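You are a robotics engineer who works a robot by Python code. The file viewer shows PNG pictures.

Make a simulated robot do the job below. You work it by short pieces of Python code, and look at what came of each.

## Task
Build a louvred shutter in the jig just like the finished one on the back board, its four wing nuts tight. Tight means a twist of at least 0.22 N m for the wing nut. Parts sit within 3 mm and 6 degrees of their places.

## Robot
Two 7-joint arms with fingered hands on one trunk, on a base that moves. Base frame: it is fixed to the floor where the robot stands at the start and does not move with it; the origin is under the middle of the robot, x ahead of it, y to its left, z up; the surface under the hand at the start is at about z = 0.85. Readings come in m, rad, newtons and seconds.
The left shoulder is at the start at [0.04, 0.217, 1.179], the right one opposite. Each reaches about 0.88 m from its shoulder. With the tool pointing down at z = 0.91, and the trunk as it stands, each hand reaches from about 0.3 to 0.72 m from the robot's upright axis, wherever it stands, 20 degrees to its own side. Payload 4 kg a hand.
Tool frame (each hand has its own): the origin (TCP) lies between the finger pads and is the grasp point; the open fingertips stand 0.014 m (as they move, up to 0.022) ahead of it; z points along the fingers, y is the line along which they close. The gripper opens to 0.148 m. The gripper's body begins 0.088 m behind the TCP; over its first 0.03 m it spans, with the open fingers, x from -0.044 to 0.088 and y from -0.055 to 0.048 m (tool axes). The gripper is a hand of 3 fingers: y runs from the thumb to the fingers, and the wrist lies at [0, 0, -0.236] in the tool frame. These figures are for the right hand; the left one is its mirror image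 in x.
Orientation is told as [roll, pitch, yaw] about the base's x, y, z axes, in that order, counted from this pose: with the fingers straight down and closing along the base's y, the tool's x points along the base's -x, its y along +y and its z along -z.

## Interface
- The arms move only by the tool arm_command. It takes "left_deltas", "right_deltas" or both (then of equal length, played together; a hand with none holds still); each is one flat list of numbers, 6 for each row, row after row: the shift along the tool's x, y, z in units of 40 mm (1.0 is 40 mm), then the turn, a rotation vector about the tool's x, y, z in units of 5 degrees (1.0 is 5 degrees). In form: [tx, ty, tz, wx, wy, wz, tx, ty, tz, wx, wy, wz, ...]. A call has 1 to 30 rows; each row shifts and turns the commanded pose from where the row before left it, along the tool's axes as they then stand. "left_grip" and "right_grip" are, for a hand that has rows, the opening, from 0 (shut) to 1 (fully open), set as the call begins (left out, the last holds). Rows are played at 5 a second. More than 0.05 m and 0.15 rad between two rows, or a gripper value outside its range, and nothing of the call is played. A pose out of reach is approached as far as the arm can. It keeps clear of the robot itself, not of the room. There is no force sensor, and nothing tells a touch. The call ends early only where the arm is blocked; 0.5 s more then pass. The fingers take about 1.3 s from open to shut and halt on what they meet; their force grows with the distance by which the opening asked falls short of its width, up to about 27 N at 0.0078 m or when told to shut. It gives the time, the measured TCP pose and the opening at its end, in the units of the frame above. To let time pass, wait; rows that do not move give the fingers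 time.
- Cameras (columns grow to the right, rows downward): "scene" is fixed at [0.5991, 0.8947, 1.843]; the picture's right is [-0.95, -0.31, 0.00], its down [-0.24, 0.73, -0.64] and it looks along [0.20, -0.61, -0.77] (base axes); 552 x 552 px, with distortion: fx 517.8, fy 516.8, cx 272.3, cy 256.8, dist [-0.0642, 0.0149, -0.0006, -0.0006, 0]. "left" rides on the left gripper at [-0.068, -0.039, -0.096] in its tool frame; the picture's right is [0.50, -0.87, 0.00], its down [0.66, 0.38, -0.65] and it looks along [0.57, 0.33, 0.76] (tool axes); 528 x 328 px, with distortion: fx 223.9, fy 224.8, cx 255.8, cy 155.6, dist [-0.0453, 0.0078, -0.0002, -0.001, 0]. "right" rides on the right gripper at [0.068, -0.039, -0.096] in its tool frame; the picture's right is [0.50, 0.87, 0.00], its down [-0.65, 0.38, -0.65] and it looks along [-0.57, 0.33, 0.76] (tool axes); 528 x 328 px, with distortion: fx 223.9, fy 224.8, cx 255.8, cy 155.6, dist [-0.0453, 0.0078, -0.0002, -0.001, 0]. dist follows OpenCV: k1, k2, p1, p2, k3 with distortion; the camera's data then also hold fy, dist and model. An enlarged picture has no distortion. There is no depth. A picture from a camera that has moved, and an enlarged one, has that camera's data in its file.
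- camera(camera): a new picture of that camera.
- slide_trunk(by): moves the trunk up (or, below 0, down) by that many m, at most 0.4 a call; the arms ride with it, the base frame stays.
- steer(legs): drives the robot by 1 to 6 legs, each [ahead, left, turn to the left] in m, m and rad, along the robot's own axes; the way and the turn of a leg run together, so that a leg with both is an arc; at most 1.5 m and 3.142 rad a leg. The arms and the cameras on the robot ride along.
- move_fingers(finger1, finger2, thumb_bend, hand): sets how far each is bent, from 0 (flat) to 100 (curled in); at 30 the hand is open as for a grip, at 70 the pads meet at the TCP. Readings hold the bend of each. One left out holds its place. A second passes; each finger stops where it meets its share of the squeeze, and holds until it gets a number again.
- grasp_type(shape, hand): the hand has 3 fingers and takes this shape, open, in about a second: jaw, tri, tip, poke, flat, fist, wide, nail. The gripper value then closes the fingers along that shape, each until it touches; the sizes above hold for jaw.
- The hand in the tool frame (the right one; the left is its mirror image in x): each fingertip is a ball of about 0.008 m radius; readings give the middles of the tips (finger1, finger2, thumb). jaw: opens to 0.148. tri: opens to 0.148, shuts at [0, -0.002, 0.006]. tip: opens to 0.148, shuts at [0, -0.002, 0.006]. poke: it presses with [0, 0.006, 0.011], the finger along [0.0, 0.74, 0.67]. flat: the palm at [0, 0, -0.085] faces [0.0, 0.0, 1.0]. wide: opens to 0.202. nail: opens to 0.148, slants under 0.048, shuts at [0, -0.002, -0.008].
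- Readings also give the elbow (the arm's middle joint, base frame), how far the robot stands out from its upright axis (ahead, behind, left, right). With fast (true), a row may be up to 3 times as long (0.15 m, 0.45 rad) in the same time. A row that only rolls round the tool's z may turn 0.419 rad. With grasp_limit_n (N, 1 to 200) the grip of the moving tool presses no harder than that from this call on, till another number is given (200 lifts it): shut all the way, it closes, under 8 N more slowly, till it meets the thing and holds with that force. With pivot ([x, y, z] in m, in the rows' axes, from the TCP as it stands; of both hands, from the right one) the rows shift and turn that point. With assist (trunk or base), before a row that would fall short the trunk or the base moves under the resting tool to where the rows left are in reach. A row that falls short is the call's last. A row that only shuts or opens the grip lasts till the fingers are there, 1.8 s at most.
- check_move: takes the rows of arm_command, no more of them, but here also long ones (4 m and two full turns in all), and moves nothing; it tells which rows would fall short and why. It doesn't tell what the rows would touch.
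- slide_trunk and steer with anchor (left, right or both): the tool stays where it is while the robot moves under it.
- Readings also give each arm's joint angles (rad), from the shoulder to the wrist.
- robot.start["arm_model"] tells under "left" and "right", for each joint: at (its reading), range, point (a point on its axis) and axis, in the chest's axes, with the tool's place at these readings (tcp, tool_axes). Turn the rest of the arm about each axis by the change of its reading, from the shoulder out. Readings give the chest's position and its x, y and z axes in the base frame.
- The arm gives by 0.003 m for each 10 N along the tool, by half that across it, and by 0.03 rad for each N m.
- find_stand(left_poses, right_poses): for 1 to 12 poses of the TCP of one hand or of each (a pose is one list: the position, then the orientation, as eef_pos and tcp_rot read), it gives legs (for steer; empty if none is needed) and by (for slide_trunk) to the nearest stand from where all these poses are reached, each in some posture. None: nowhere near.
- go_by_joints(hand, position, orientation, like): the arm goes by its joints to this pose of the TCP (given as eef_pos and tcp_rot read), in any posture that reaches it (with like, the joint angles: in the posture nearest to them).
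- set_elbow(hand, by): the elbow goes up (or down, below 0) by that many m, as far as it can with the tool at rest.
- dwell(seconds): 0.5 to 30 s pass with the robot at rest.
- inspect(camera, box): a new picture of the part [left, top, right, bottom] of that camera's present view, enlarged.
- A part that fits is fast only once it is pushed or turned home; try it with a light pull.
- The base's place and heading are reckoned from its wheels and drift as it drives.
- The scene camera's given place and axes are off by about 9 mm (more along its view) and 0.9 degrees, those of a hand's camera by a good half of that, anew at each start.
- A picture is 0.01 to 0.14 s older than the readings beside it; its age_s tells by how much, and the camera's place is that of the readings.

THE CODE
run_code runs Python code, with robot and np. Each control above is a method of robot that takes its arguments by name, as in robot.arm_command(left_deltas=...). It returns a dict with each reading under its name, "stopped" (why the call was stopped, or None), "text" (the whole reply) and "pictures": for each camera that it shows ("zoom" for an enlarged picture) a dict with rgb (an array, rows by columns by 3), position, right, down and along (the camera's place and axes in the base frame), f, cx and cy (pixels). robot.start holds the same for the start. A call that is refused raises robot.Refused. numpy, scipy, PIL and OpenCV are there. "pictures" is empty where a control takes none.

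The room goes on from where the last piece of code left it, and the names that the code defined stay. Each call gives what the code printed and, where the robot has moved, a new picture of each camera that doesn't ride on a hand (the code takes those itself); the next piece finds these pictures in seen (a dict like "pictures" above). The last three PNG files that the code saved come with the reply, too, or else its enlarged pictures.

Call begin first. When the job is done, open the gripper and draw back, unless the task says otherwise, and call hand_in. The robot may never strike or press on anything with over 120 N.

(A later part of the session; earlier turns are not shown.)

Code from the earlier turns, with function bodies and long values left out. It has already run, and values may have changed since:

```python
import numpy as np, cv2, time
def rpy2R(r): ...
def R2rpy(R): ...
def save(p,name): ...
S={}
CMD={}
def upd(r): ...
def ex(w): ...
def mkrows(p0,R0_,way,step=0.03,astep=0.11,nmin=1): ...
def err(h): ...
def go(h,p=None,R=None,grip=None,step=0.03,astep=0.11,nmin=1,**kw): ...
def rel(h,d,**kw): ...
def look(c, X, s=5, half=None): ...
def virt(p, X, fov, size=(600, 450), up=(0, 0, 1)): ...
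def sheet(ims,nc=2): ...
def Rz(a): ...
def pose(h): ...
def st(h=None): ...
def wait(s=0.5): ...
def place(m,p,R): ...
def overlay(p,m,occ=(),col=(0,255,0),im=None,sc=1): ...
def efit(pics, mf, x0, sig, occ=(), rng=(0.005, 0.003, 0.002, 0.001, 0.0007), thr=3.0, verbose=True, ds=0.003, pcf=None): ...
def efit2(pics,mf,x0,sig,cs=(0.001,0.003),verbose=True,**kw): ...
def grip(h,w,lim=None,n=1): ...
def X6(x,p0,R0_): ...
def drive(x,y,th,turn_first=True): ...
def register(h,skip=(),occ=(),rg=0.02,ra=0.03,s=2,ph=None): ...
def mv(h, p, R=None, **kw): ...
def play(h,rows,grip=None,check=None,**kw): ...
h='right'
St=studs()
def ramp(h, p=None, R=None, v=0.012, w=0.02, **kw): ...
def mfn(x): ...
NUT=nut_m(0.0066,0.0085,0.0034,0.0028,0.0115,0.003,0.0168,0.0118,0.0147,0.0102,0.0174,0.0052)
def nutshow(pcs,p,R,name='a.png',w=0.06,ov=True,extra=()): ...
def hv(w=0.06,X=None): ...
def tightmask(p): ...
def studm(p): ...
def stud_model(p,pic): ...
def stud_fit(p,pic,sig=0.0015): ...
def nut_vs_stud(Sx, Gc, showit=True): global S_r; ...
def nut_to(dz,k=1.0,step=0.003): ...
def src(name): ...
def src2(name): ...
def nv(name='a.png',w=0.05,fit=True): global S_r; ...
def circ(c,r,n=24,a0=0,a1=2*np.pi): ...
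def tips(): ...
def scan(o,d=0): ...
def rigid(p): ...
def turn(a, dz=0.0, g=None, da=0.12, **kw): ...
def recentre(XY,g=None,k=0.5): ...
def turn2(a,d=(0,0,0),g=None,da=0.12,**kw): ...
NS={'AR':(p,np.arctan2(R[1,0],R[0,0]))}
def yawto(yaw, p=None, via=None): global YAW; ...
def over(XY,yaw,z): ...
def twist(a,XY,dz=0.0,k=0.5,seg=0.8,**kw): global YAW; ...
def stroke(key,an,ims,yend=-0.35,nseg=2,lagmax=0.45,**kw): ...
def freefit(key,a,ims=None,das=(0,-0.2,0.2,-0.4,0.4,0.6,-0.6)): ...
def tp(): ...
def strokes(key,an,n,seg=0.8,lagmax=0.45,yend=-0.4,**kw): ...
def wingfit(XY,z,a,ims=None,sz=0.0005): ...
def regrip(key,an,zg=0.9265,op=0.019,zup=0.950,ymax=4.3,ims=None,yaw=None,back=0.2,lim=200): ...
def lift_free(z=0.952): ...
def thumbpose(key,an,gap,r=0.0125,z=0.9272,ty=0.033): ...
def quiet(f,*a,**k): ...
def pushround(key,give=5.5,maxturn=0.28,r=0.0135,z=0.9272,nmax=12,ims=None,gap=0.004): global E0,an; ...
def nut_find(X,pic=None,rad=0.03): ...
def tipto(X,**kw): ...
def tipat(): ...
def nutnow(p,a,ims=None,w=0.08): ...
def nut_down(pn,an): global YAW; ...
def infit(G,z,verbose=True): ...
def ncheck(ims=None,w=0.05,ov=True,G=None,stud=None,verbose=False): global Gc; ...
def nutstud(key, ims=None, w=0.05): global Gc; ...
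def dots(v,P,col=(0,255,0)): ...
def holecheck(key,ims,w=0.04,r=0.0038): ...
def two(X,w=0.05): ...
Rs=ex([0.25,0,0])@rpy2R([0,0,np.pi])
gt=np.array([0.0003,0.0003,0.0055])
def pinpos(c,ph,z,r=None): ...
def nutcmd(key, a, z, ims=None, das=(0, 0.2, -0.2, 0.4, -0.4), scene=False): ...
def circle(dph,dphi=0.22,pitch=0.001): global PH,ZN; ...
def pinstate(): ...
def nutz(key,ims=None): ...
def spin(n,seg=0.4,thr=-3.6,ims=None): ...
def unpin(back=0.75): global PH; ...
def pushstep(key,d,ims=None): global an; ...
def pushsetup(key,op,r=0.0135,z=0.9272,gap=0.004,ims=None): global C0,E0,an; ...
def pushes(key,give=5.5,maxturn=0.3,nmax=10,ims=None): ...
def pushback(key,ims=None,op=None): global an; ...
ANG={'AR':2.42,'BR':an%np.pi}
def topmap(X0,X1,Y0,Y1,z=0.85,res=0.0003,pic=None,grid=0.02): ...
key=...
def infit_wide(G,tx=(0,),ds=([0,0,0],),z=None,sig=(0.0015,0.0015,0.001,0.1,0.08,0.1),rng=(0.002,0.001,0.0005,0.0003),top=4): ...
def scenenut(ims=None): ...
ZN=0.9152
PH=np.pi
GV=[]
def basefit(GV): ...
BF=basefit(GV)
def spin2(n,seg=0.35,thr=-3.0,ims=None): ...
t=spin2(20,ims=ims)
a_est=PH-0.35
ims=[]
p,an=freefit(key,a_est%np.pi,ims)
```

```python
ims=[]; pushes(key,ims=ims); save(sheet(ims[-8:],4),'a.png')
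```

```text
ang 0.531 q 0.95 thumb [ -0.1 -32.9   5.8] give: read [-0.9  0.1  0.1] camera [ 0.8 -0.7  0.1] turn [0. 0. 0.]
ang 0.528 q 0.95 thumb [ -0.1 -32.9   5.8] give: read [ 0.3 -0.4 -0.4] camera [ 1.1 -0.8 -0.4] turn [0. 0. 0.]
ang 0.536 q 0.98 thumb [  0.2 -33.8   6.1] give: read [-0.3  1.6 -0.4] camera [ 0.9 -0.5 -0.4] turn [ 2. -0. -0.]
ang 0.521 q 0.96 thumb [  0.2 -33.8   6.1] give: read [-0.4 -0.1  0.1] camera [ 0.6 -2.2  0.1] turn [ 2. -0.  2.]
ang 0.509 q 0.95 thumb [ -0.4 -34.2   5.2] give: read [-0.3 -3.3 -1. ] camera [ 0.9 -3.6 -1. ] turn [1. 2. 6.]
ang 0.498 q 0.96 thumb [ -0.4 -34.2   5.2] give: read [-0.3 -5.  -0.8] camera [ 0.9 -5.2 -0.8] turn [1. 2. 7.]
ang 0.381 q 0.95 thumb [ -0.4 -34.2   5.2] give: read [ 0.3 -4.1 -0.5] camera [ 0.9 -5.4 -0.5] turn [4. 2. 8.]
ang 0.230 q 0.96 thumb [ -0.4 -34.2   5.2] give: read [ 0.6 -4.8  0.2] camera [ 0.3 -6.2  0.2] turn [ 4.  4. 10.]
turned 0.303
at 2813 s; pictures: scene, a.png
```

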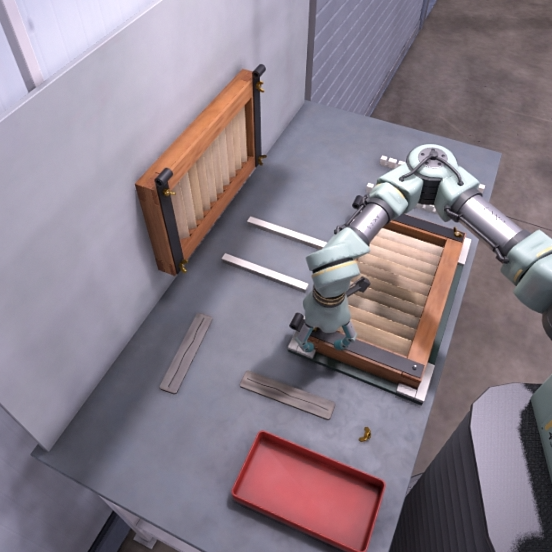

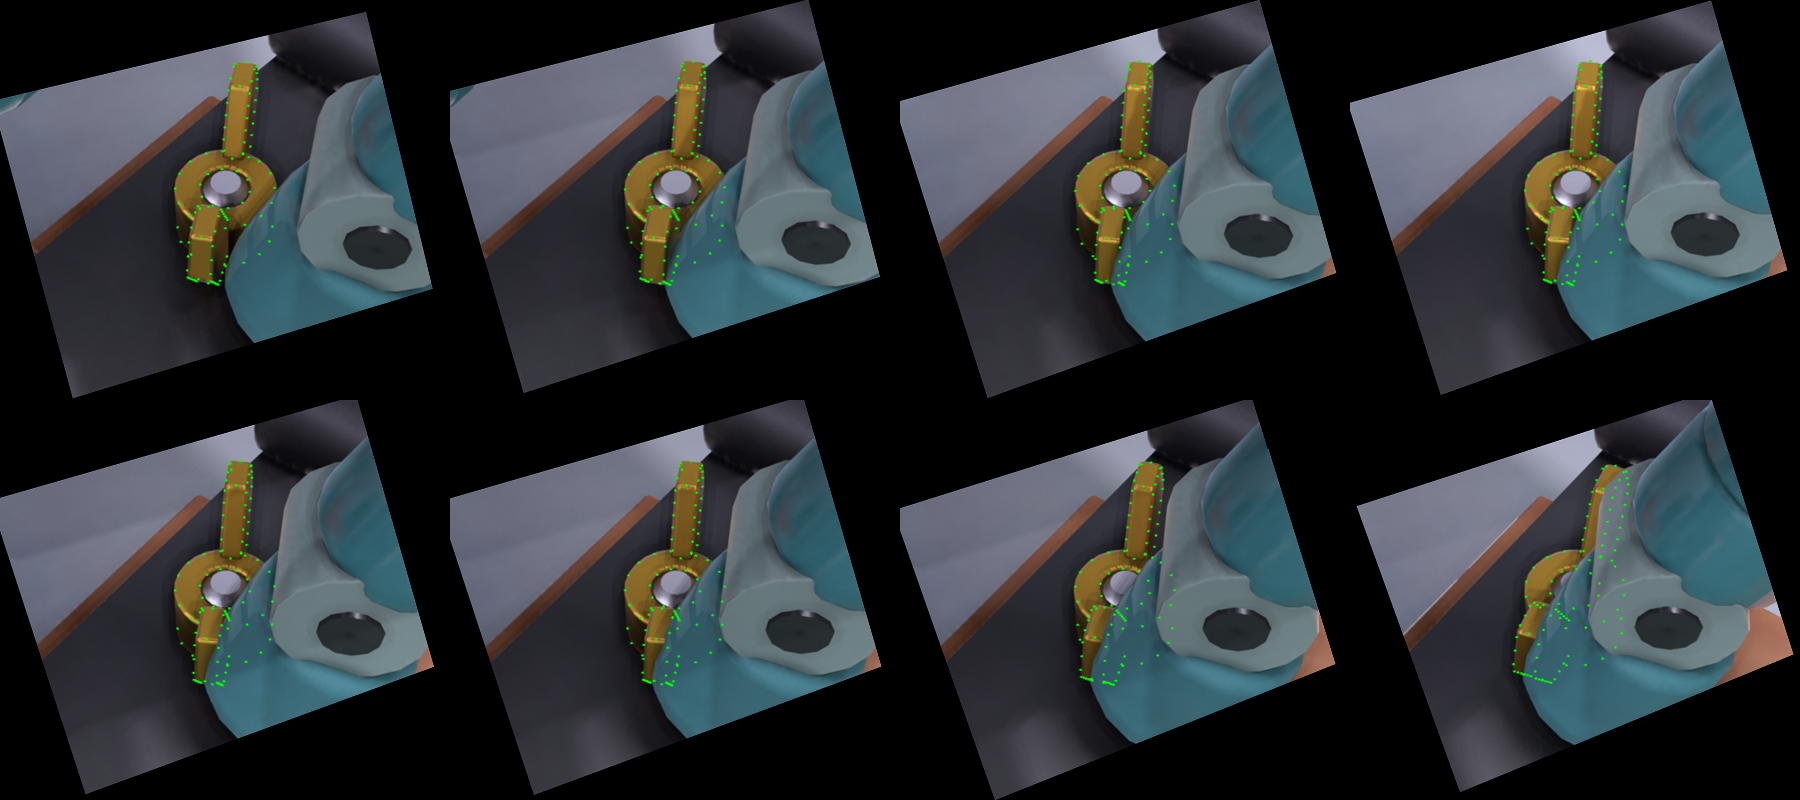

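```python
ims=[]; pushback(key,ims); rel(h,[0,0,0.06],step=0.012); ANG['BL']=an%np.pi
rel(h,[0,0,0.07]); yawto(3.9,[0.07,0.26,1.06]); grip(h,0.06)
drive(-0.55,0.36,0.12,turn_first=False); st(h)
go(h,[-0.06,0.25,1.05]); register(h,rg=0.026); print(register.ok); st(h); YAW=R2rpy(CMD[h][1])[2]%(2*np.pi)
save(overlay(register.p,register.m),'a.png')
```

```text
unloaded [ 0.1 -0.2  0.6]
ang 0.22288319925215982 0.9669421487603306 [-0.5 -1.2  0.6]
drive None [-0.5532  0.3545  0.1241]
right [-0.0824  0.1459  1.0578] [ 0.001 -0.002 -2.636] open 0.0596 err [0. 0. 0.] [0. 0. 0.] q [ 2.1   0.9  -1.94  1.96 -1.82  1.82 -1.53] elb [-0.23 -0.09  1.3 ]
register: shift mm [ 1.6 -0.9] turn mrad -2.4 dz 2.1 tilt [ 1.8 -1.8] score 9.30/7.10 [(1448, 823)] base [-0.5514  0.3547  0.1217]
True
right [-0.0579  0.2491  1.0453] [ 0.001 -0.002 -2.638] open 0.0596 err [ 0.5  0.  -4.7] [0. 0. 0.] q [ 1.99  0.63 -1.86  1.83 -1.8   1.76 -1.36] elb [-0.17 -0.    1.31]
at 2829 s; pictures: scene, a.png
```

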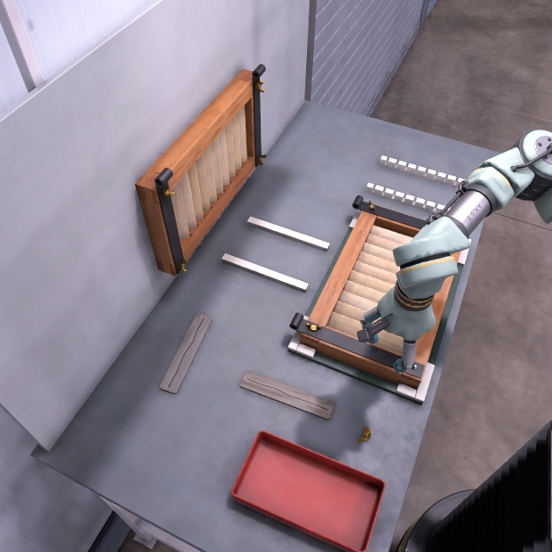

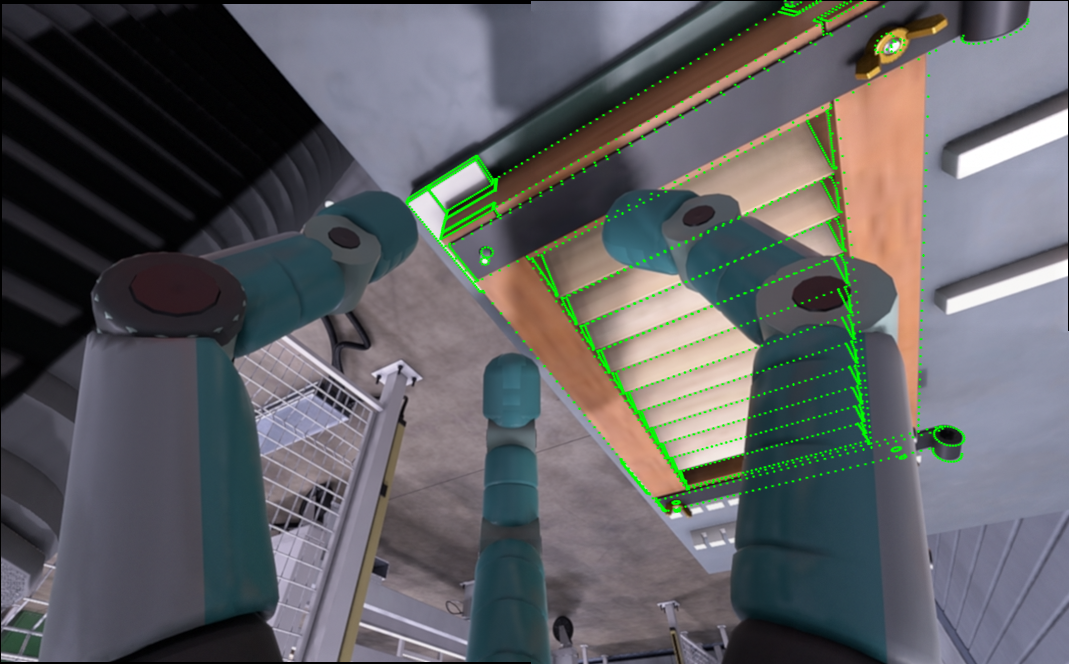

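```python
zs=look('scene',[-0.065,0.345,0.856],6,22)
def lyingR(psi,th): return Rz(psi)@ex([0,th,0])@Rz(np.pi/2)
def fitfree(pics,p0,R0_,sig=(.002,.002,.001,.1,.1,.1),rng=(0.003,0.002,0.001,0.0005),cs=(0.002,0.001)):
    x,pc=efit2(pics,lambda x:place(NUT,*X6(x,np.array(p0),R0_)),np.zeros(6),np.array(sig,float),rng=rng,ds=0.0008,cs=cs,verbose=False)
    return X6(x,np.array(p0),R0_),list(efit.info),pc
upd(robot.grasp_type(shape='poke',hand=h)); yawto(np.pi,[-0.09,0.34,0.98]); go(h,np.array([-0.085,0.347,0.895])-Rs@gt,Rs,step=0.015); wait(); st(h)
zh=tightmask(rigid(look(h,[-0.065,0.345,0.856],6,36))); zs=tightmask(zs); res=[]
for th in (1.9,2.05):
    for d in ([0,0,0],[0.002,0,0],[-0.002,0,0],[0,0.002,0],[0,-0.002,0]):
        (p,R),inf,pc=fitfree([zs,zh],np.array([-0.0715,0.346,0.8595])+d,lyingR(-0.07,th)); res.append((sum(i[1] for i in inf),inf,p,R,pc))
res.sort(key=lambda r:-r[0])
for r in res[:4]: print(r[1],r[2],'theta %.1f psi %.3f'%(np.degrees(np.arccos(r[3][2,2])),np.arctan2(r[3][1,2],r[3][0,2])),r[3][2,0].round(3),((r[4][1]['position']-zh['position'])*1e3).round(1))
_,inf,p2,R2,pc=res[0]; nutshow(pc,p2+R2@[0,0,0.002]-[0,0,0.006]+0*p2,R2) if 0 else save(sheet([overlay(virt(q,p2+R2@[0,0,0.008],0.06,(600,600)),place(NUT,p2,R2)) for q in pc],2),'a.png')
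```

```text
right [-0.0846  0.3456  0.8998] [-0.253 -0.002  3.139] open 0.0 err [ 0.7 -0.3 -0.6] [ 3.  2. -3.] q [ 1.55  0.58 -1.73  1.93 -2.02  1.38 -0.48] elb [-0.14  0.01  1.18]
[(229, 201), (244, 225)] [-0.0721  0.347   0.8592] theta 119.3 psi -0.105 -0.043 [-0.3 -1.   0.6]
[(229, 197), (244, 225)] [-0.0721  0.3471  0.8594] theta 120.2 psi -0.108 -0.037 [-0.5 -0.9  0.5]
[(229, 196), (241, 225)] [-0.072   0.3469  0.8594] theta 119.1 psi -0.094 -0.058 [-0.5 -1.   0. ]
[(228, 196), (239, 220)] [-0.072   0.347   0.8596] theta 118.2 psi -0.095 -0.063 [-0.6 -0.9  0.1]
at 2834 s; pictures: scene, a.png
```

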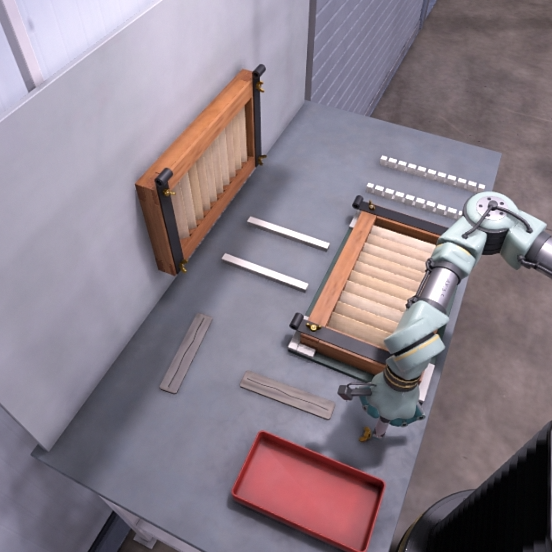

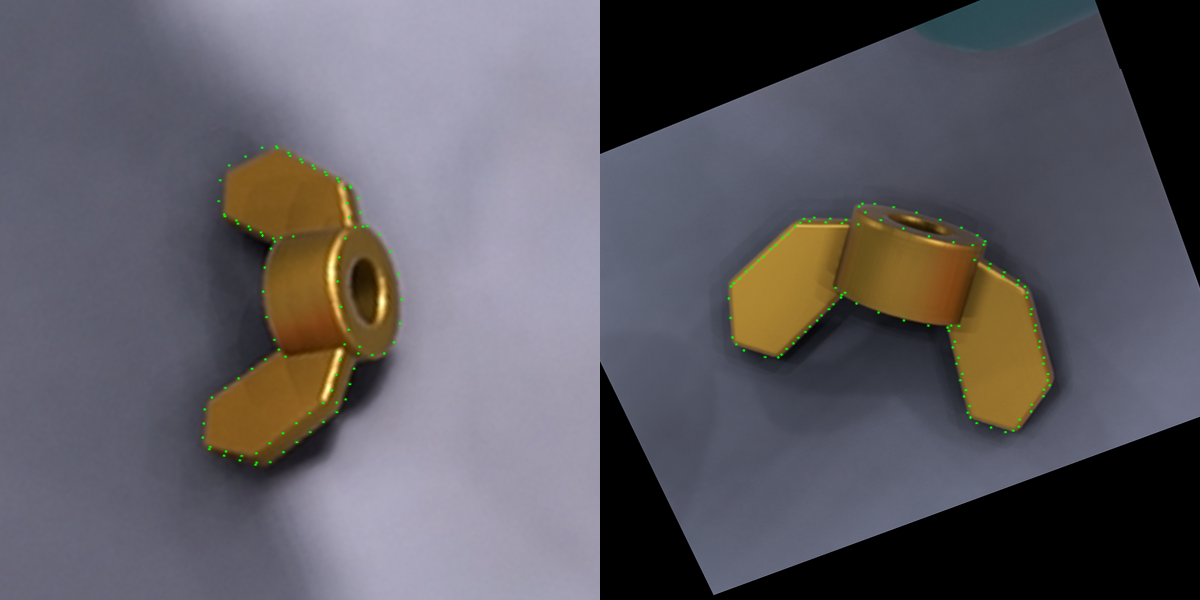

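```python
gt=np.array([0,0,0.0057]); psi=-0.10; U=np.array([np.cos(psi),np.sin(psi),0]); P2=np.array([-0.0721,0.3470,0.85]); OFFc=np.array([-0.0003,0.0013,0.0002])
def ballpath(s,dl=1.8):
    # s in rad of the nut's turn from where it lies
    a1=np.radians(29.5)
    if s<=a1: b=np.array([4.15,0])+15.7*np.array([-np.sin(0.058+s),np.cos(0.058+s)])+[0,8-dl]
    else:
        f=s-a1; b=np.array([-4.35,0])+(21.2-dl)*np.array([-np.sin(f),np.cos(f)])+7.2*f*np.array([np.cos(f),np.sin(f)])
    return P2+U*b[0]/1e3+[0,0,b[1]/1e3]
def rollto(s0,s1,n,dl=1.8): play(h,mkrows(*CMD[h],[(ballpath(s,dl)+OFFc-Rs@gt,Rs) for s in np.linspace(s0,s1,n+1)[1:]],1,1),check=False); wait()
XV=P2+[-0.004,0,0.008]
def vw(): return [virt(look(h,XV,6,36),XV,0.06,(450,400))['rgb'],virt(look('scene',XV,6,22),XV,0.06,(450,400))['rgb']]
B0=ballpath(0)+OFFc-Rs@gt
go(h,B0+[0.001,0,0.008],step=0.006); go(h,B0+[0,0,0.003],step=0.002); wait(); ims=vw(); print(tipat(),err(h)[0].round(1))
go(h,B0,step=0.001); wait(); ims+=vw(); print(tipat(),err(h)[0].round(1)); tp()
rollto(0,0.3,6); ims+=vw(); print(tipat(),err(h)[0].round(1)); tp()
save(sheet(ims[0::2]+ims[1::2],3),'a.png')
```

```text
[-0.0687  0.3483  0.8738] [ 0.5  0.3 -1.3]
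[-0.0687  0.3483  0.8736] [0.5 0.3 1.5]
     tips [[17.5, 10.6, -32.5], [-16.9, 10.0, -33.0], [0.1, 0.0, 5.5]] z 0.8791
[-0.0744  0.3475  0.8723] [-0.7 -1.   1.2]
     tips [[17.5, 10.6, -32.5], [-16.9, 10.0, -33.0], [0.1, 0.0, 5.5]] z 0.8778
at 2841 s; pictures: scene, a.png
```

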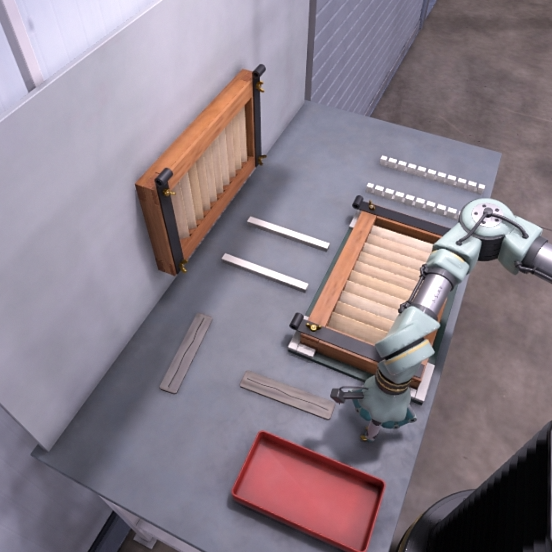

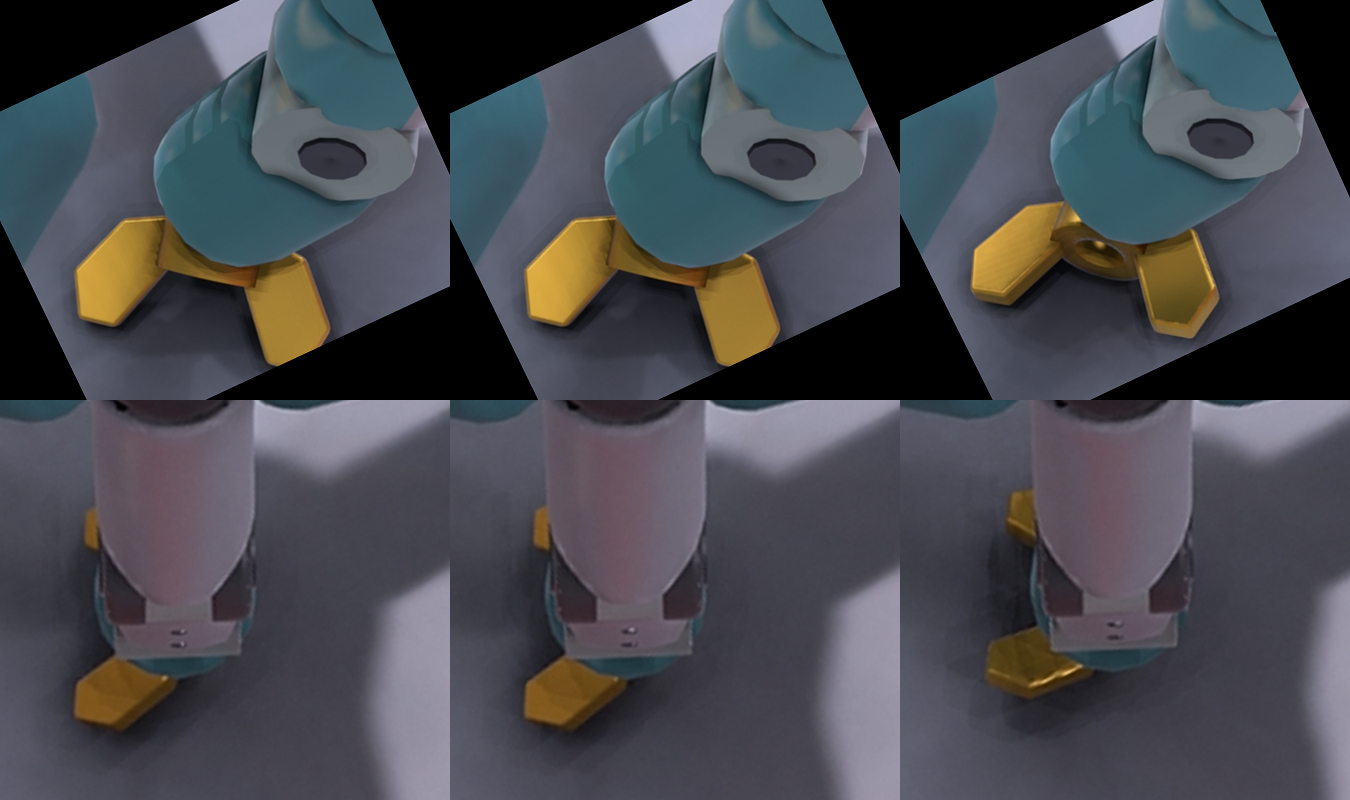

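```python
def lyfit(ths,us,show=None):
    zh=tightmask(rigid(look(h,XV,6,36))); zs=tightmask(look('scene',XV,6,22)); res=[]
    for th in ths:
        for u_ in us:
            zc=max(6.6*np.sin(th),6.6*np.sin(th)-8.5*np.cos(th))
            (p,R),inf,pc=fitfree([zs,zh],P2+U*u_/1e3+[0,0,zc/1e3],lyingR(psi,th),sig=(.002,.002,.0007,.12,.12,.12),cs=(0.0012,0.0005)); res.append((sum(i[1] for i in inf),inf,p,R,pc))
    res.sort(key=lambda r:-r[0])
    for r in res[:3]: print(r[1],'u,v,z',np.round([(r[2]-P2)@U*1e3,(r[2]-P2)@np.cross([0,0,1],U)*1e3,(r[2][2]-0.85)*1e3],1),'theta %.1f psi %.3f roll %.3f'%(np.degrees(np.arccos(r[3][2,2])),np.arctan2(r[3][1,2],r[3][0,2]),r[3][2,0]),((r[4][1]['position']-zh['position'])*1e3).round(1))
    _,inf,p,R,pc=res[0]; b=tipat()+pc[1]['position']-zh['position']; print('ball u,v,z',np.round([(b-P2)@U*1e3,(b-P2)@np.cross([0,0,1],U)*1e3,(b[2]-0.85)*1e3],1),'in nut',(R.T@(b-p)*1e3).round(1))
    if show is not None: show+=[overlay(virt(q,XV,0.06,(450,400)),place(NUT,p,R)) for q in pc[::-1]]
    return p,R
ims=[]; p2,R2=lyfit((1.45,1.6,1.75),(-4,-2,0),ims); save(sheet(ims,2),'a.png')
```

```text
[(111, 100), (217, 208)] u,v,z [-4.3 -0.6  6.9] theta 88.5 psi -0.157 roll 0.235 [ 0.2 -0.3  0.1]
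[(111, 100), (214, 205)] u,v,z [-4.3 -0.7  6.6] theta 87.9 psi -0.160 roll 0.235 [ 0.2 -0.4  0. ]
[(110, 99), (216, 205)] u,v,z [-4.4 -0.3  7.9] theta 89.2 psi -0.154 roll 0.238 [-0.1 -0.   0.5]
ball u,v,z [-2.2 -0.  22.4] in nut [ 4.3 14.9  2.5]
at 2841 s; pictures: a.png
```

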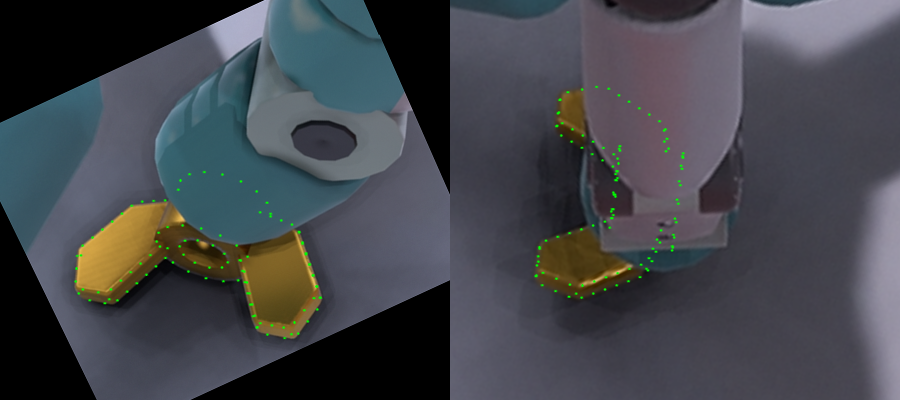

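```python
U2=np.array([np.cos(-0.15),np.sin(-0.15),0]); Cc=CMD[h][0].copy()
def b2(f,dl): return (21.2-dl)*np.array([-np.sin(f),np.cos(f)])+min(8.5,2+7.2*f)*np.array([np.cos(f),np.sin(f)])
def roll2(f0,f1,n):
    way=[]
    for f in np.linspace(f0,f1,n+1)[1:]:
        d=b2(f,1.9)-b2(0.02,1.3); way.append((Cc+U2*d[0]/1e3+[0,0,d[1]/1e3],Rs))
    play(h,mkrows(*CMD[h],way,1,1),check=False); wait()
ims=[]; roll2(0.02,0.35,6); ims+=vw(); print(err(h)[0].round(1))
XV=XV-U2*0.003; p2,R2=lyfit((1.1,1.25,1.4),(-7,-5),ims); save(sheet(ims,4),'a.png')
```

```text
[ 0.6 -0.8 -0.1]
[(98, 65), (167, 90)] u,v,z [-6.4 -0.5  6.1] theta 75.6 psi -0.146 roll 0.182 [-1.6  1.1  0.7]
[(96, 61), (164, 91)] u,v,z [-6.5 -0.6  5.9] theta 70.0 psi -0.100 roll 0.168 [-1.3  1.2  0.6]
[(99, 59), (154, 61)] u,v,z [-6.3  0.3  5.7] theta 65.9 psi -0.132 roll 0.163 [-0.6  0.1  0.4]
ball u,v,z [-6.9  1.7 21.5] in nut [ 5.  14.3  3.2]
at 2844 s; pictures: scene, a.png
```

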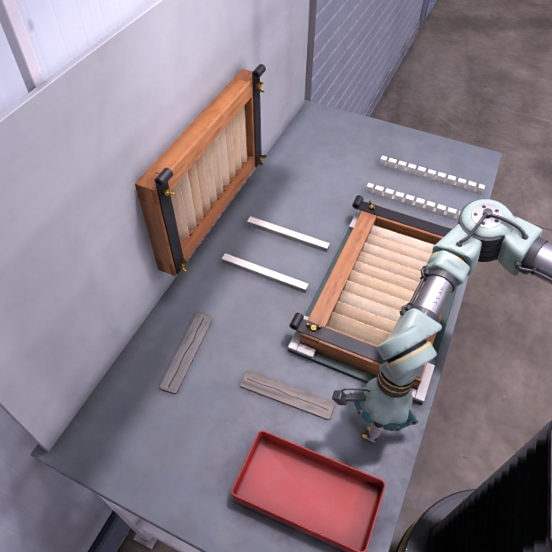

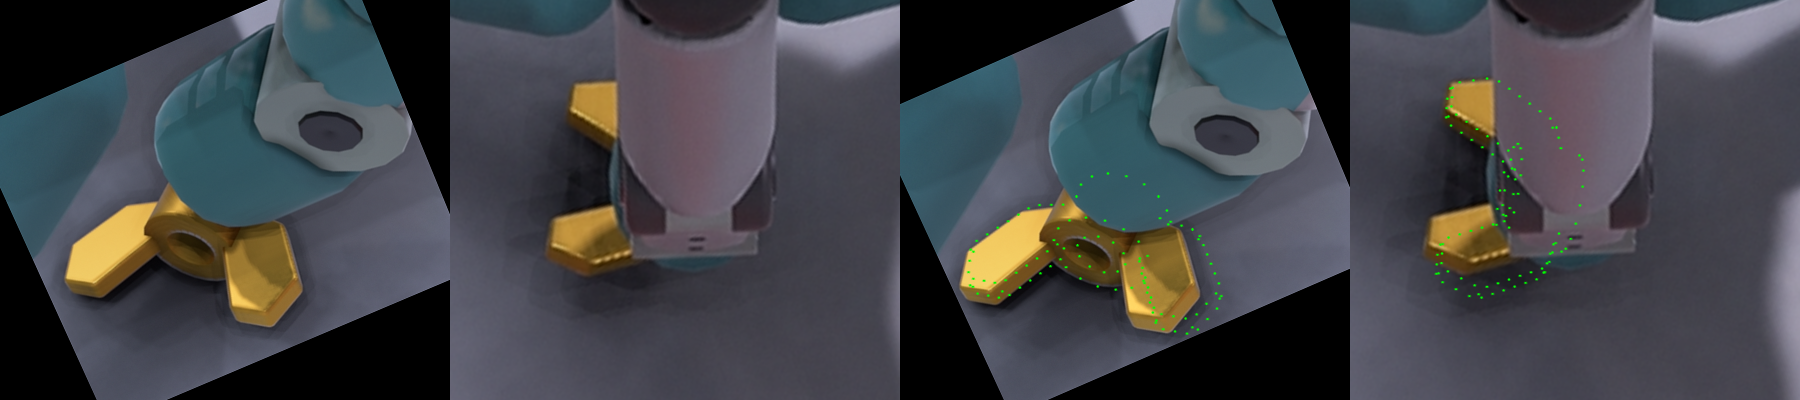

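```python
def lyfit(starts,show=None):
    zh=tightmask(rigid(look(h,XV,6,36))); zs=tightmask(look('scene',XV,6,22)); res=[]; V=np.cross([0,0,1],U)
    for th,ro,u_,v_,ps in starts:
        zc=max(6.6*np.sin(th),6.6*np.sin(th)-8.5*np.cos(th))
        (p,R),inf,pc=fitfree([zs,zh],P2+U*u_/1e3+V*v_/1e3+[0,0,zc/1e3],lyingR(ps,th)@Rz(ro),sig=(.002,.002,.0007,.12,.12,.12),cs=(0.001,0.0005)); res.append((sum(i[1] for i in inf),inf,p,R,pc))
    res.sort(key=lambda r:-r[0])
    for r in res[:3]: print(r[1],'u,v,z',np.round([(r[2]-P2)@U*1e3,(r[2]-P2)@V*1e3,(r[2][2]-0.85)*1e3],1),'theta %.1f psi %.3f roll %.3f'%(np.degrees(np.arccos(r[3][2,2])),np.arctan2(r[3][1,2],r[3][0,2]),r[3][2,0]),((r[4][1]['position']-zh['position'])*1e3).round(1))
    _,inf,p,R,pc=res[0]; b=tipat()+pc[1]['position']-zh['position']; print('ball u,v,z',np.round([(b-P2)@U*1e3,(b-P2)@V*1e3,(b[2]-0.85)*1e3],1),'in nut',(R.T@(b-p)*1e3).round(1))
    if show is not None: show+=[overlay(virt(q,XV,0.06,(450,400)),place(NUT,p,R)) for q in pc[::-1]]
    return p,R
print(lyingR(0,np.pi/2)@Rz(0.3))
ims=[]; p2,R2=lyfit([(th,ro,u_,v_,-0.17) for th in (1.3,1.5) for ro in (0.3,0.45) for u_ in (-5,-7) for v_ in (-1.5,-3)],ims); save(sheet(ims,2),'a.png')
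```

```text
[[-0.     -0.      1.    ]
 [ 0.9553 -0.2955  0.    ]
 [ 0.2955  0.9553  0.    ]]
[(128, 117), (210, 199)] u,v,z [-5.7 -1.9  6.1] theta 81.8 psi -0.201 roll 0.356 [-1.   0.9  0.1]
[(127, 115), (210, 200)] u,v,z [-5.7 -1.9  6.2] theta 82.2 psi -0.200 roll 0.356 [-1.1  1.   0.1]
[(127, 114), (210, 200)] u,v,z [-5.7 -1.8  6.3] theta 82.1 psi -0.201 roll 0.356 [-1.1  1.   0.2]
ball u,v,z [-6.3  1.6 20.9] in nut [ 8.5 12.6  1.1]
at 2844 s; pictures: a.png
```

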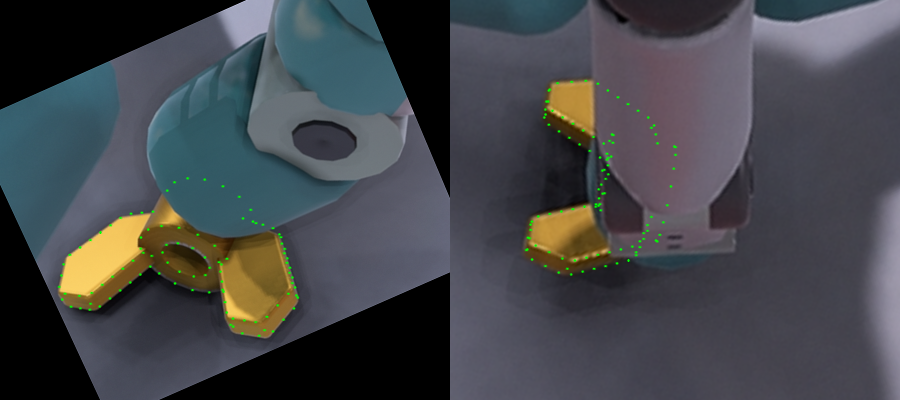

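```python
V=np.cross([0,0,1],U); ims=[]
rel(h,-V*0.0025+[0,0,-0.0008],step=0.0007); wait(); print(err(h)[0].round(1)); tp()
def lynext(ims):
    global p2,R2
    th=np.arccos(R2[2,2]); ps=np.arctan2(R2[1,2],R2[0,2]); ro=np.arcsin(np.clip(R2[2,0]/np.sin(th),-1,1)); u_=(p2-P2)@U*1e3; v_=(p2-P2)@V*1e3
    p2,R2=lyfit([(th+a,ro+b,u_+c,v_+d,ps) for a,c in ((0,0),(-0.25,-1.6),(0,-2.5),(-0.5,-3.2),(0.25,1.5)) for b,d in ((0,0),(0.15,-1),(-0.15,1),(0,-1.5))],ims)
lynext(ims)
rel(h,-U2*0.003+[0,0,-0.0004],step=0.0007); wait(); print(err(h)[0].round(1)); tp(); lynext(ims)
save(sheet(ims,4),'a.png')
```

```text
[ 1.4 -0.2  1.3]
     tips [[17.5, 10.6, -32.5], [-16.9, 10.0, -33.0], [-0.4, 0.5, 4.9]] z 0.8769
[(149, 126), (210, 201)] u,v,z [-5.7 -2.1  6.2] theta 82.2 psi -0.198 roll 0.356 [-1.8  0.2  0.4]
[(150, 126), (213, 199)] u,v,z [-5.7 -2.   6.3] theta 82.2 psi -0.200 roll 0.355 [-1.8  0.3  0.5]
[(148, 129), (208, 191)] u,v,z [-5.7 -2.1  6.3] theta 82.3 psi -0.199 roll 0.356 [-1.8  0.2  0.5]
ball u,v,z [-6.3 -1.  21.8] in nut [ 6.5 14.1  1.4]
[ 1.6 -1.8  3.1]
     tips [[17.5, 10.6, -32.5], [-16.9, 10.0, -33.0], [0.5, 0.7, 5.6]] z 0.8783
[(140, 88), (161, 84)] u,v,z [-7.8 -1.6  6.9] theta 86.2 psi -0.176 roll 0.350 [ 1.1 -0.5 -0.5]
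[(149, 93), (163, 79)] u,v,z [-7.7 -0.9  6.7] theta 85.9 psi -0.181 roll 0.213 [ 0.5 -0.4 -0.3]
[(139, 64), (162, 94)] u,v,z [-7.1 -0.3  6.7] theta 80.7 psi -0.225 roll 0.042 [-0.8 -1.6  0.3]
ball u,v,z [-6.  -2.9 22.2] in nut [ 4.3 14.6  2.8]
at 2849 s; pictures: scene, a.png
```

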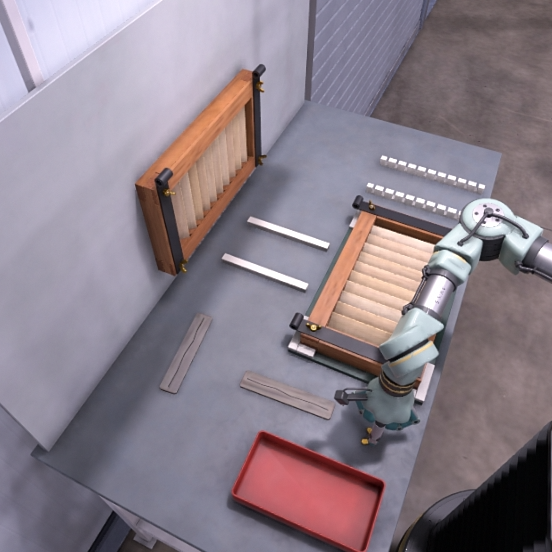

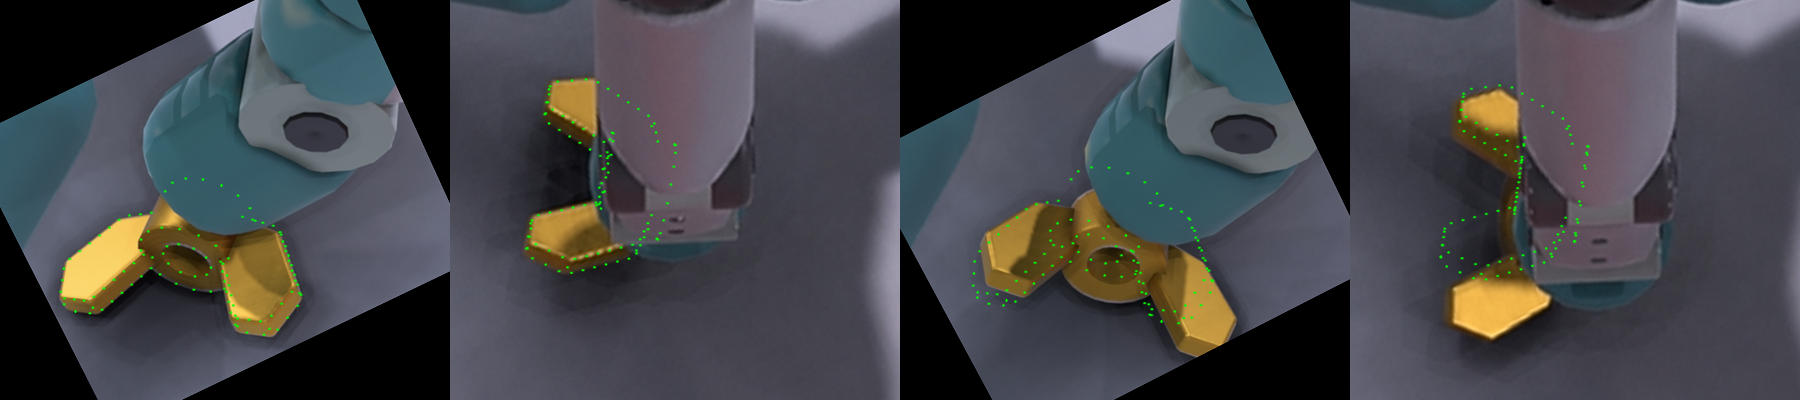

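```python
wait(); print(err(h)[0].round(1)); tp()
ims=[]; p2,R2=lyfit([(th,ro,u_,v_,ps) for th in (1.25,1.45) for ro in (-0.25,-0.45) for u_ in (-6,-8) for v_ in (1.5,3.5) for ps in (-0.15,)],ims); save(sheet(ims,2),'a.png')
```

```text
[1.1 0.9 1.9]
     tips [[17.5, 10.6, -32.5], [-16.9, 10.0, -33.0], [0.3, -0.2, 5.7]] z 0.8771
[(156, 109), (139, 66)] u,v,z [-8.1 -0.5  6.9] theta 88.7 psi -0.069 roll -0.357 [ 0.8 -0.5 -0.4]
[(156, 108), (142, 66)] u,v,z [-8.1 -0.7  6.8] theta 88.8 psi -0.064 roll -0.525 [ 0.8 -0.2 -0.1]
[(147, 93), (156, 73)] u,v,z [-6.3  0.2  6.3] theta 87.0 psi -0.181 roll -0.211 [-1.4  0.5  0.5]
ball u,v,z [-7.1 -0.2 21.2] in nut [-4.9 13.4  1.3]
at 2850 s; pictures: scene, a.png
```

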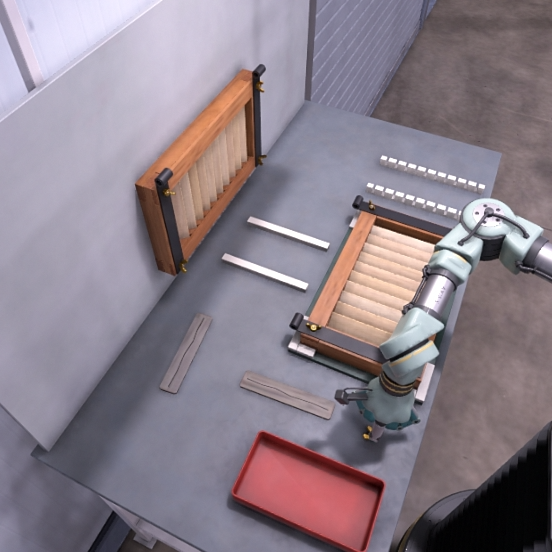

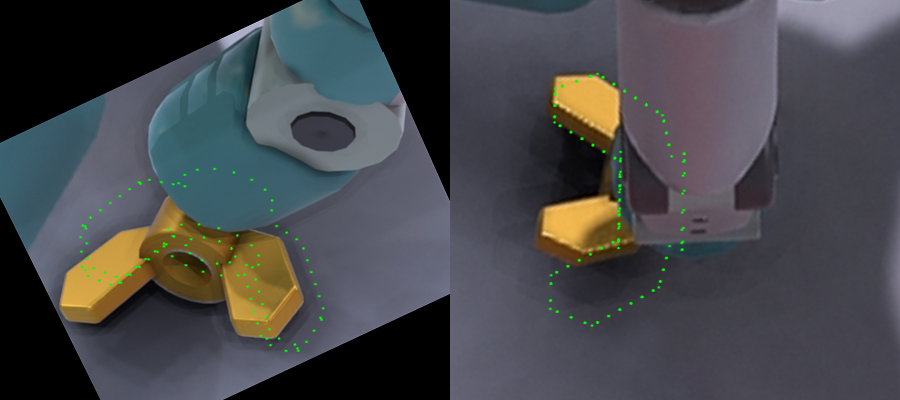

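```python
Cc=CMD[h][0].copy(); pts=[(-1.2,-0.1),(-2.4,-0.3),(-3.6,-0.6),(-4.8,-1.0),(-6,-1.4),(-7.2,-1.9),(-8.4,-2.4),(-9.6,-2.7),(-10.8,-2.9),(-12,-3.0),(-13.5,-3),(-15,-3),(-16.5,-3),(-18,-3),(-20,-3),(-22,-3),(-24,-3)]
play(h,mkrows(*CMD[h],[(Cc+U2*a/1e3+[0,0,b/1e3],Rs) for a,b in pts],1,1),check=False); wait()
XV=XV-U2*0.005; save(sheet(vw(),2),'a.png'); tp()
```

```text
tips [[17.5, 10.6, -32.5], [-16.9, 10.0, -33.0], [0.3, -0.2, 5.7]] z 0.871
at 2854 s; pictures: scene, a.png
```

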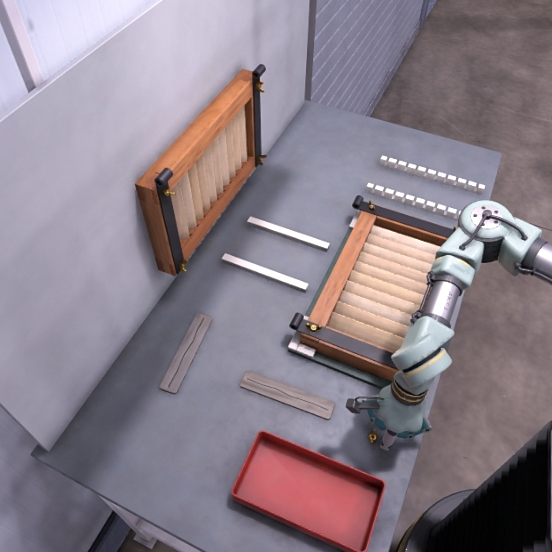

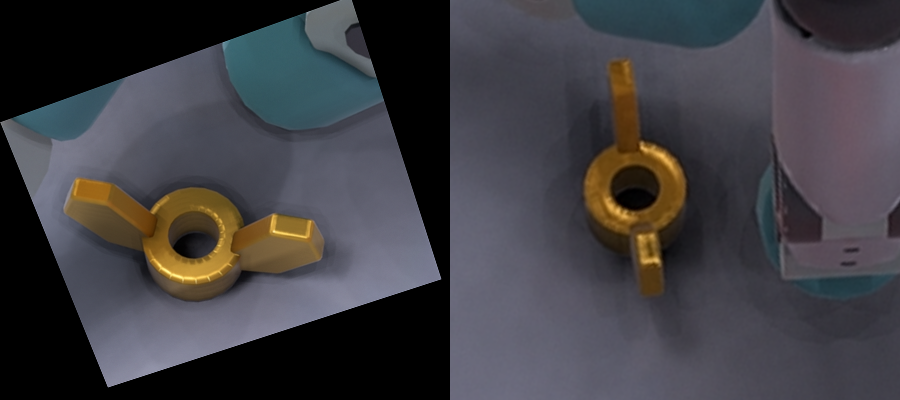

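```python
rel(h,[-0.003,0,0.05],step=0.012); go(h,[-0.08,0.30,1.0],rpy2R([0,0,np.pi])); YAW=np.pi
upd(robot.grasp_type(shape='nail',hand=h)); grip(h,0.032,lim=10)
pn,a2n=nut_find((-0.078,0.347)); a2n=a2n%np.pi
yawto(a2n,np.r_[pn[:2],0.95]); pn,a2n=nut_down(pn,a2n); e0=err(h)[0][2]
for i in range(2): rel(h,[0,0,-0.0008]); wait(); print(pose(h)[0],err(h)[0].round(1))
ims=[hv()]
for w in(0.022,0.015):
    grip(h,w,lim=5); wait(); print(S['right_opening']); tp(); ims.append(hv())
save(sheet(ims,4),'b.png')
```

```text
nut [-0.079   0.3464  0.85  ] ang 1.644 tilt [0. 0.] [0.82] []
nut 0.94 [-0.079   0.3457  0.85  ] 1.646
nut 0.93 [-0.0791  0.3449  0.85  ] 1.647
right [-0.0791  0.3442  0.85  ] [-0.004  0.     1.646] open 0.0316 err [ 0.7 -1.7  0. ] [ 1. -6. -1.] q [ 1.45  0.41 -1.72  1.79 -2.24  1.67  0.94] elb [-0.13  0.07  1.14]
[-0.0806  0.3452  0.8508]
[-0.079   0.3446  0.8497] [ 0.8 -1.3  0.5]
[-0.0803  0.3448  0.8509] [-0.4 -1.1  2.5]
0.0215
     tips [[15.8, 9.1, -8.2], [-15.9, 8.7, -7.5], [0.0, -19.4, -7.9]] z 0.8491
0.0156
     tips [[11.5, 7.1, -10.0], [-11.2, 7.1, -9.8], [0.3, -14.9, -8.3]] z 0.8499
at 2873 s; pictures: scene, a.png, b.png
```

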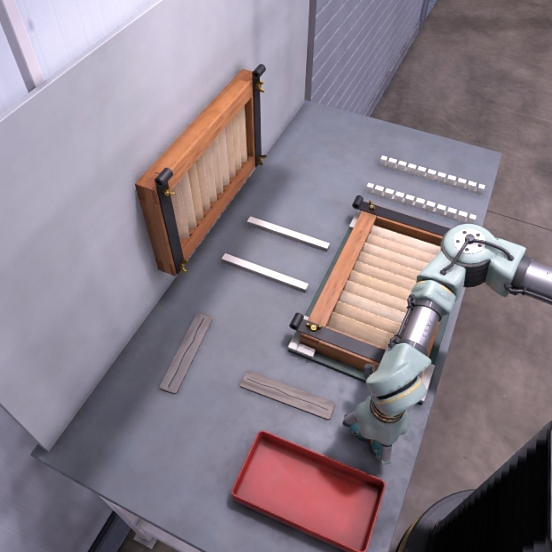

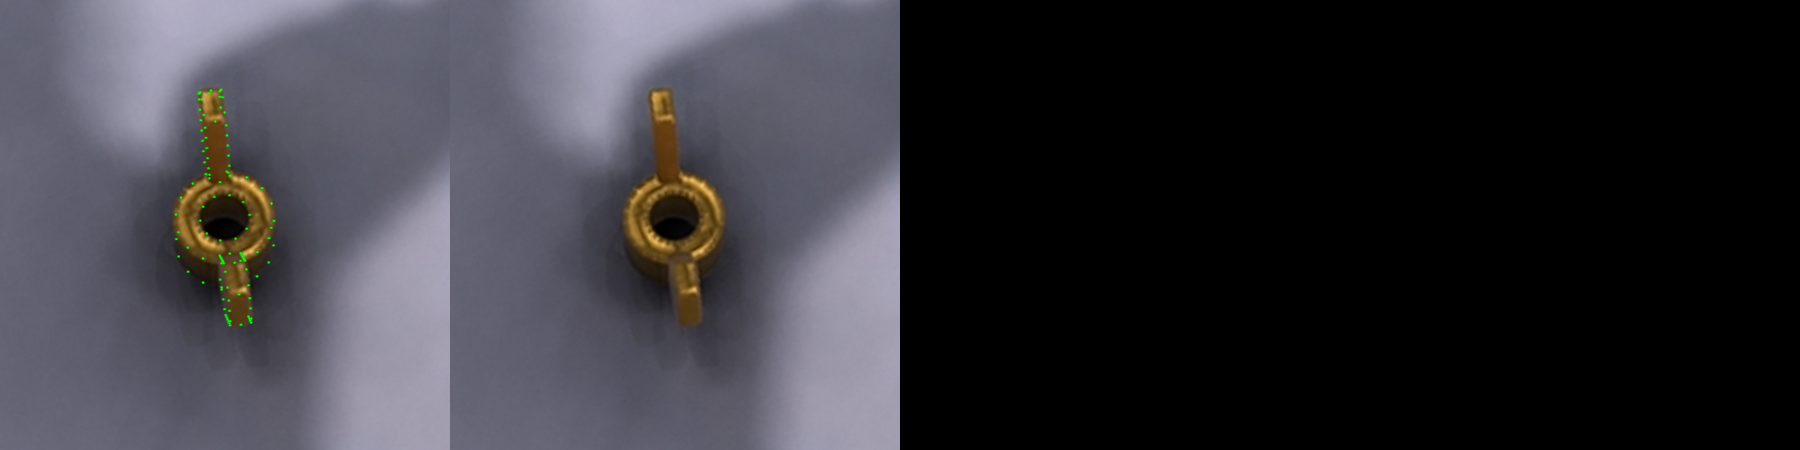

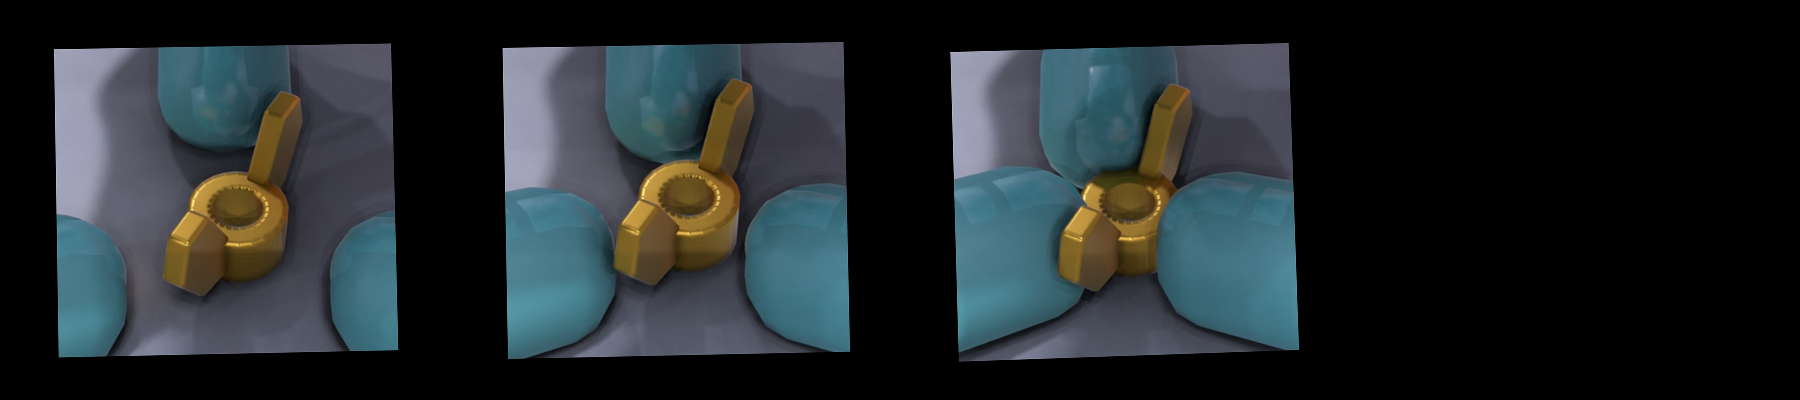

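```python
grip(h,0,lim=5); wait(); print(S['right_opening']); tp()
ramp(h,CMD[h][0]+[0,0,0.016],v=0.004); wait(); print(S['right_opening']); tp()
Gn0=(np.array([-0.0005,-0.002,0.0015]),np.diag([-1.,1,-1]))
g=infit_wide(Gn0,tx=(0,-0.2),ds=([0,0,0],[0,0.0015,0],[0,-0.0015,0],[0.0015,0,0],[-0.0015,0,0]),top=2); ims=[infit_wide.im]
wait(3); g=infit_wide(g,tx=(0,-0.15),ds=([0,0,0],[0,0.001,0],[0,-0.001,0]),top=2); ims.append(infit_wide.im); print(S['right_opening'])
save(sheet(ims,2),'a.png')
```

```text
0.0141
     tips [[11.5, 7.1, -10.0], [-11.2, 7.1, -9.8], [0.3, -14.9, -8.3]] z 0.8501
0.013
     tips [[10.0, 5.9, -8.3], [-10.7, 5.6, -9.6], [0.3, -14.9, -8.3]] z 0.8636
    0.93 221 [-1.  -1.9  1.2] [ 0.02 -0.03 -1.  ] [-1.    0.02 -0.02]
    0.92 220 [-0.7 -1.8  0.9] [ 0.01 -0.05 -1.  ] [-1.    0.02 -0.02]
    0.94 221 [-0.7 -1.9  0.8] [ 0.02 -0.05 -1.  ] [-1.    0.02 -0.02]
    0.92 219 [-0.8 -1.9  0.9] [ 0.02 -0.05 -1.  ] [-1.    0.02 -0.02]
0.0129
at 2880 s; pictures: scene, a.png
```

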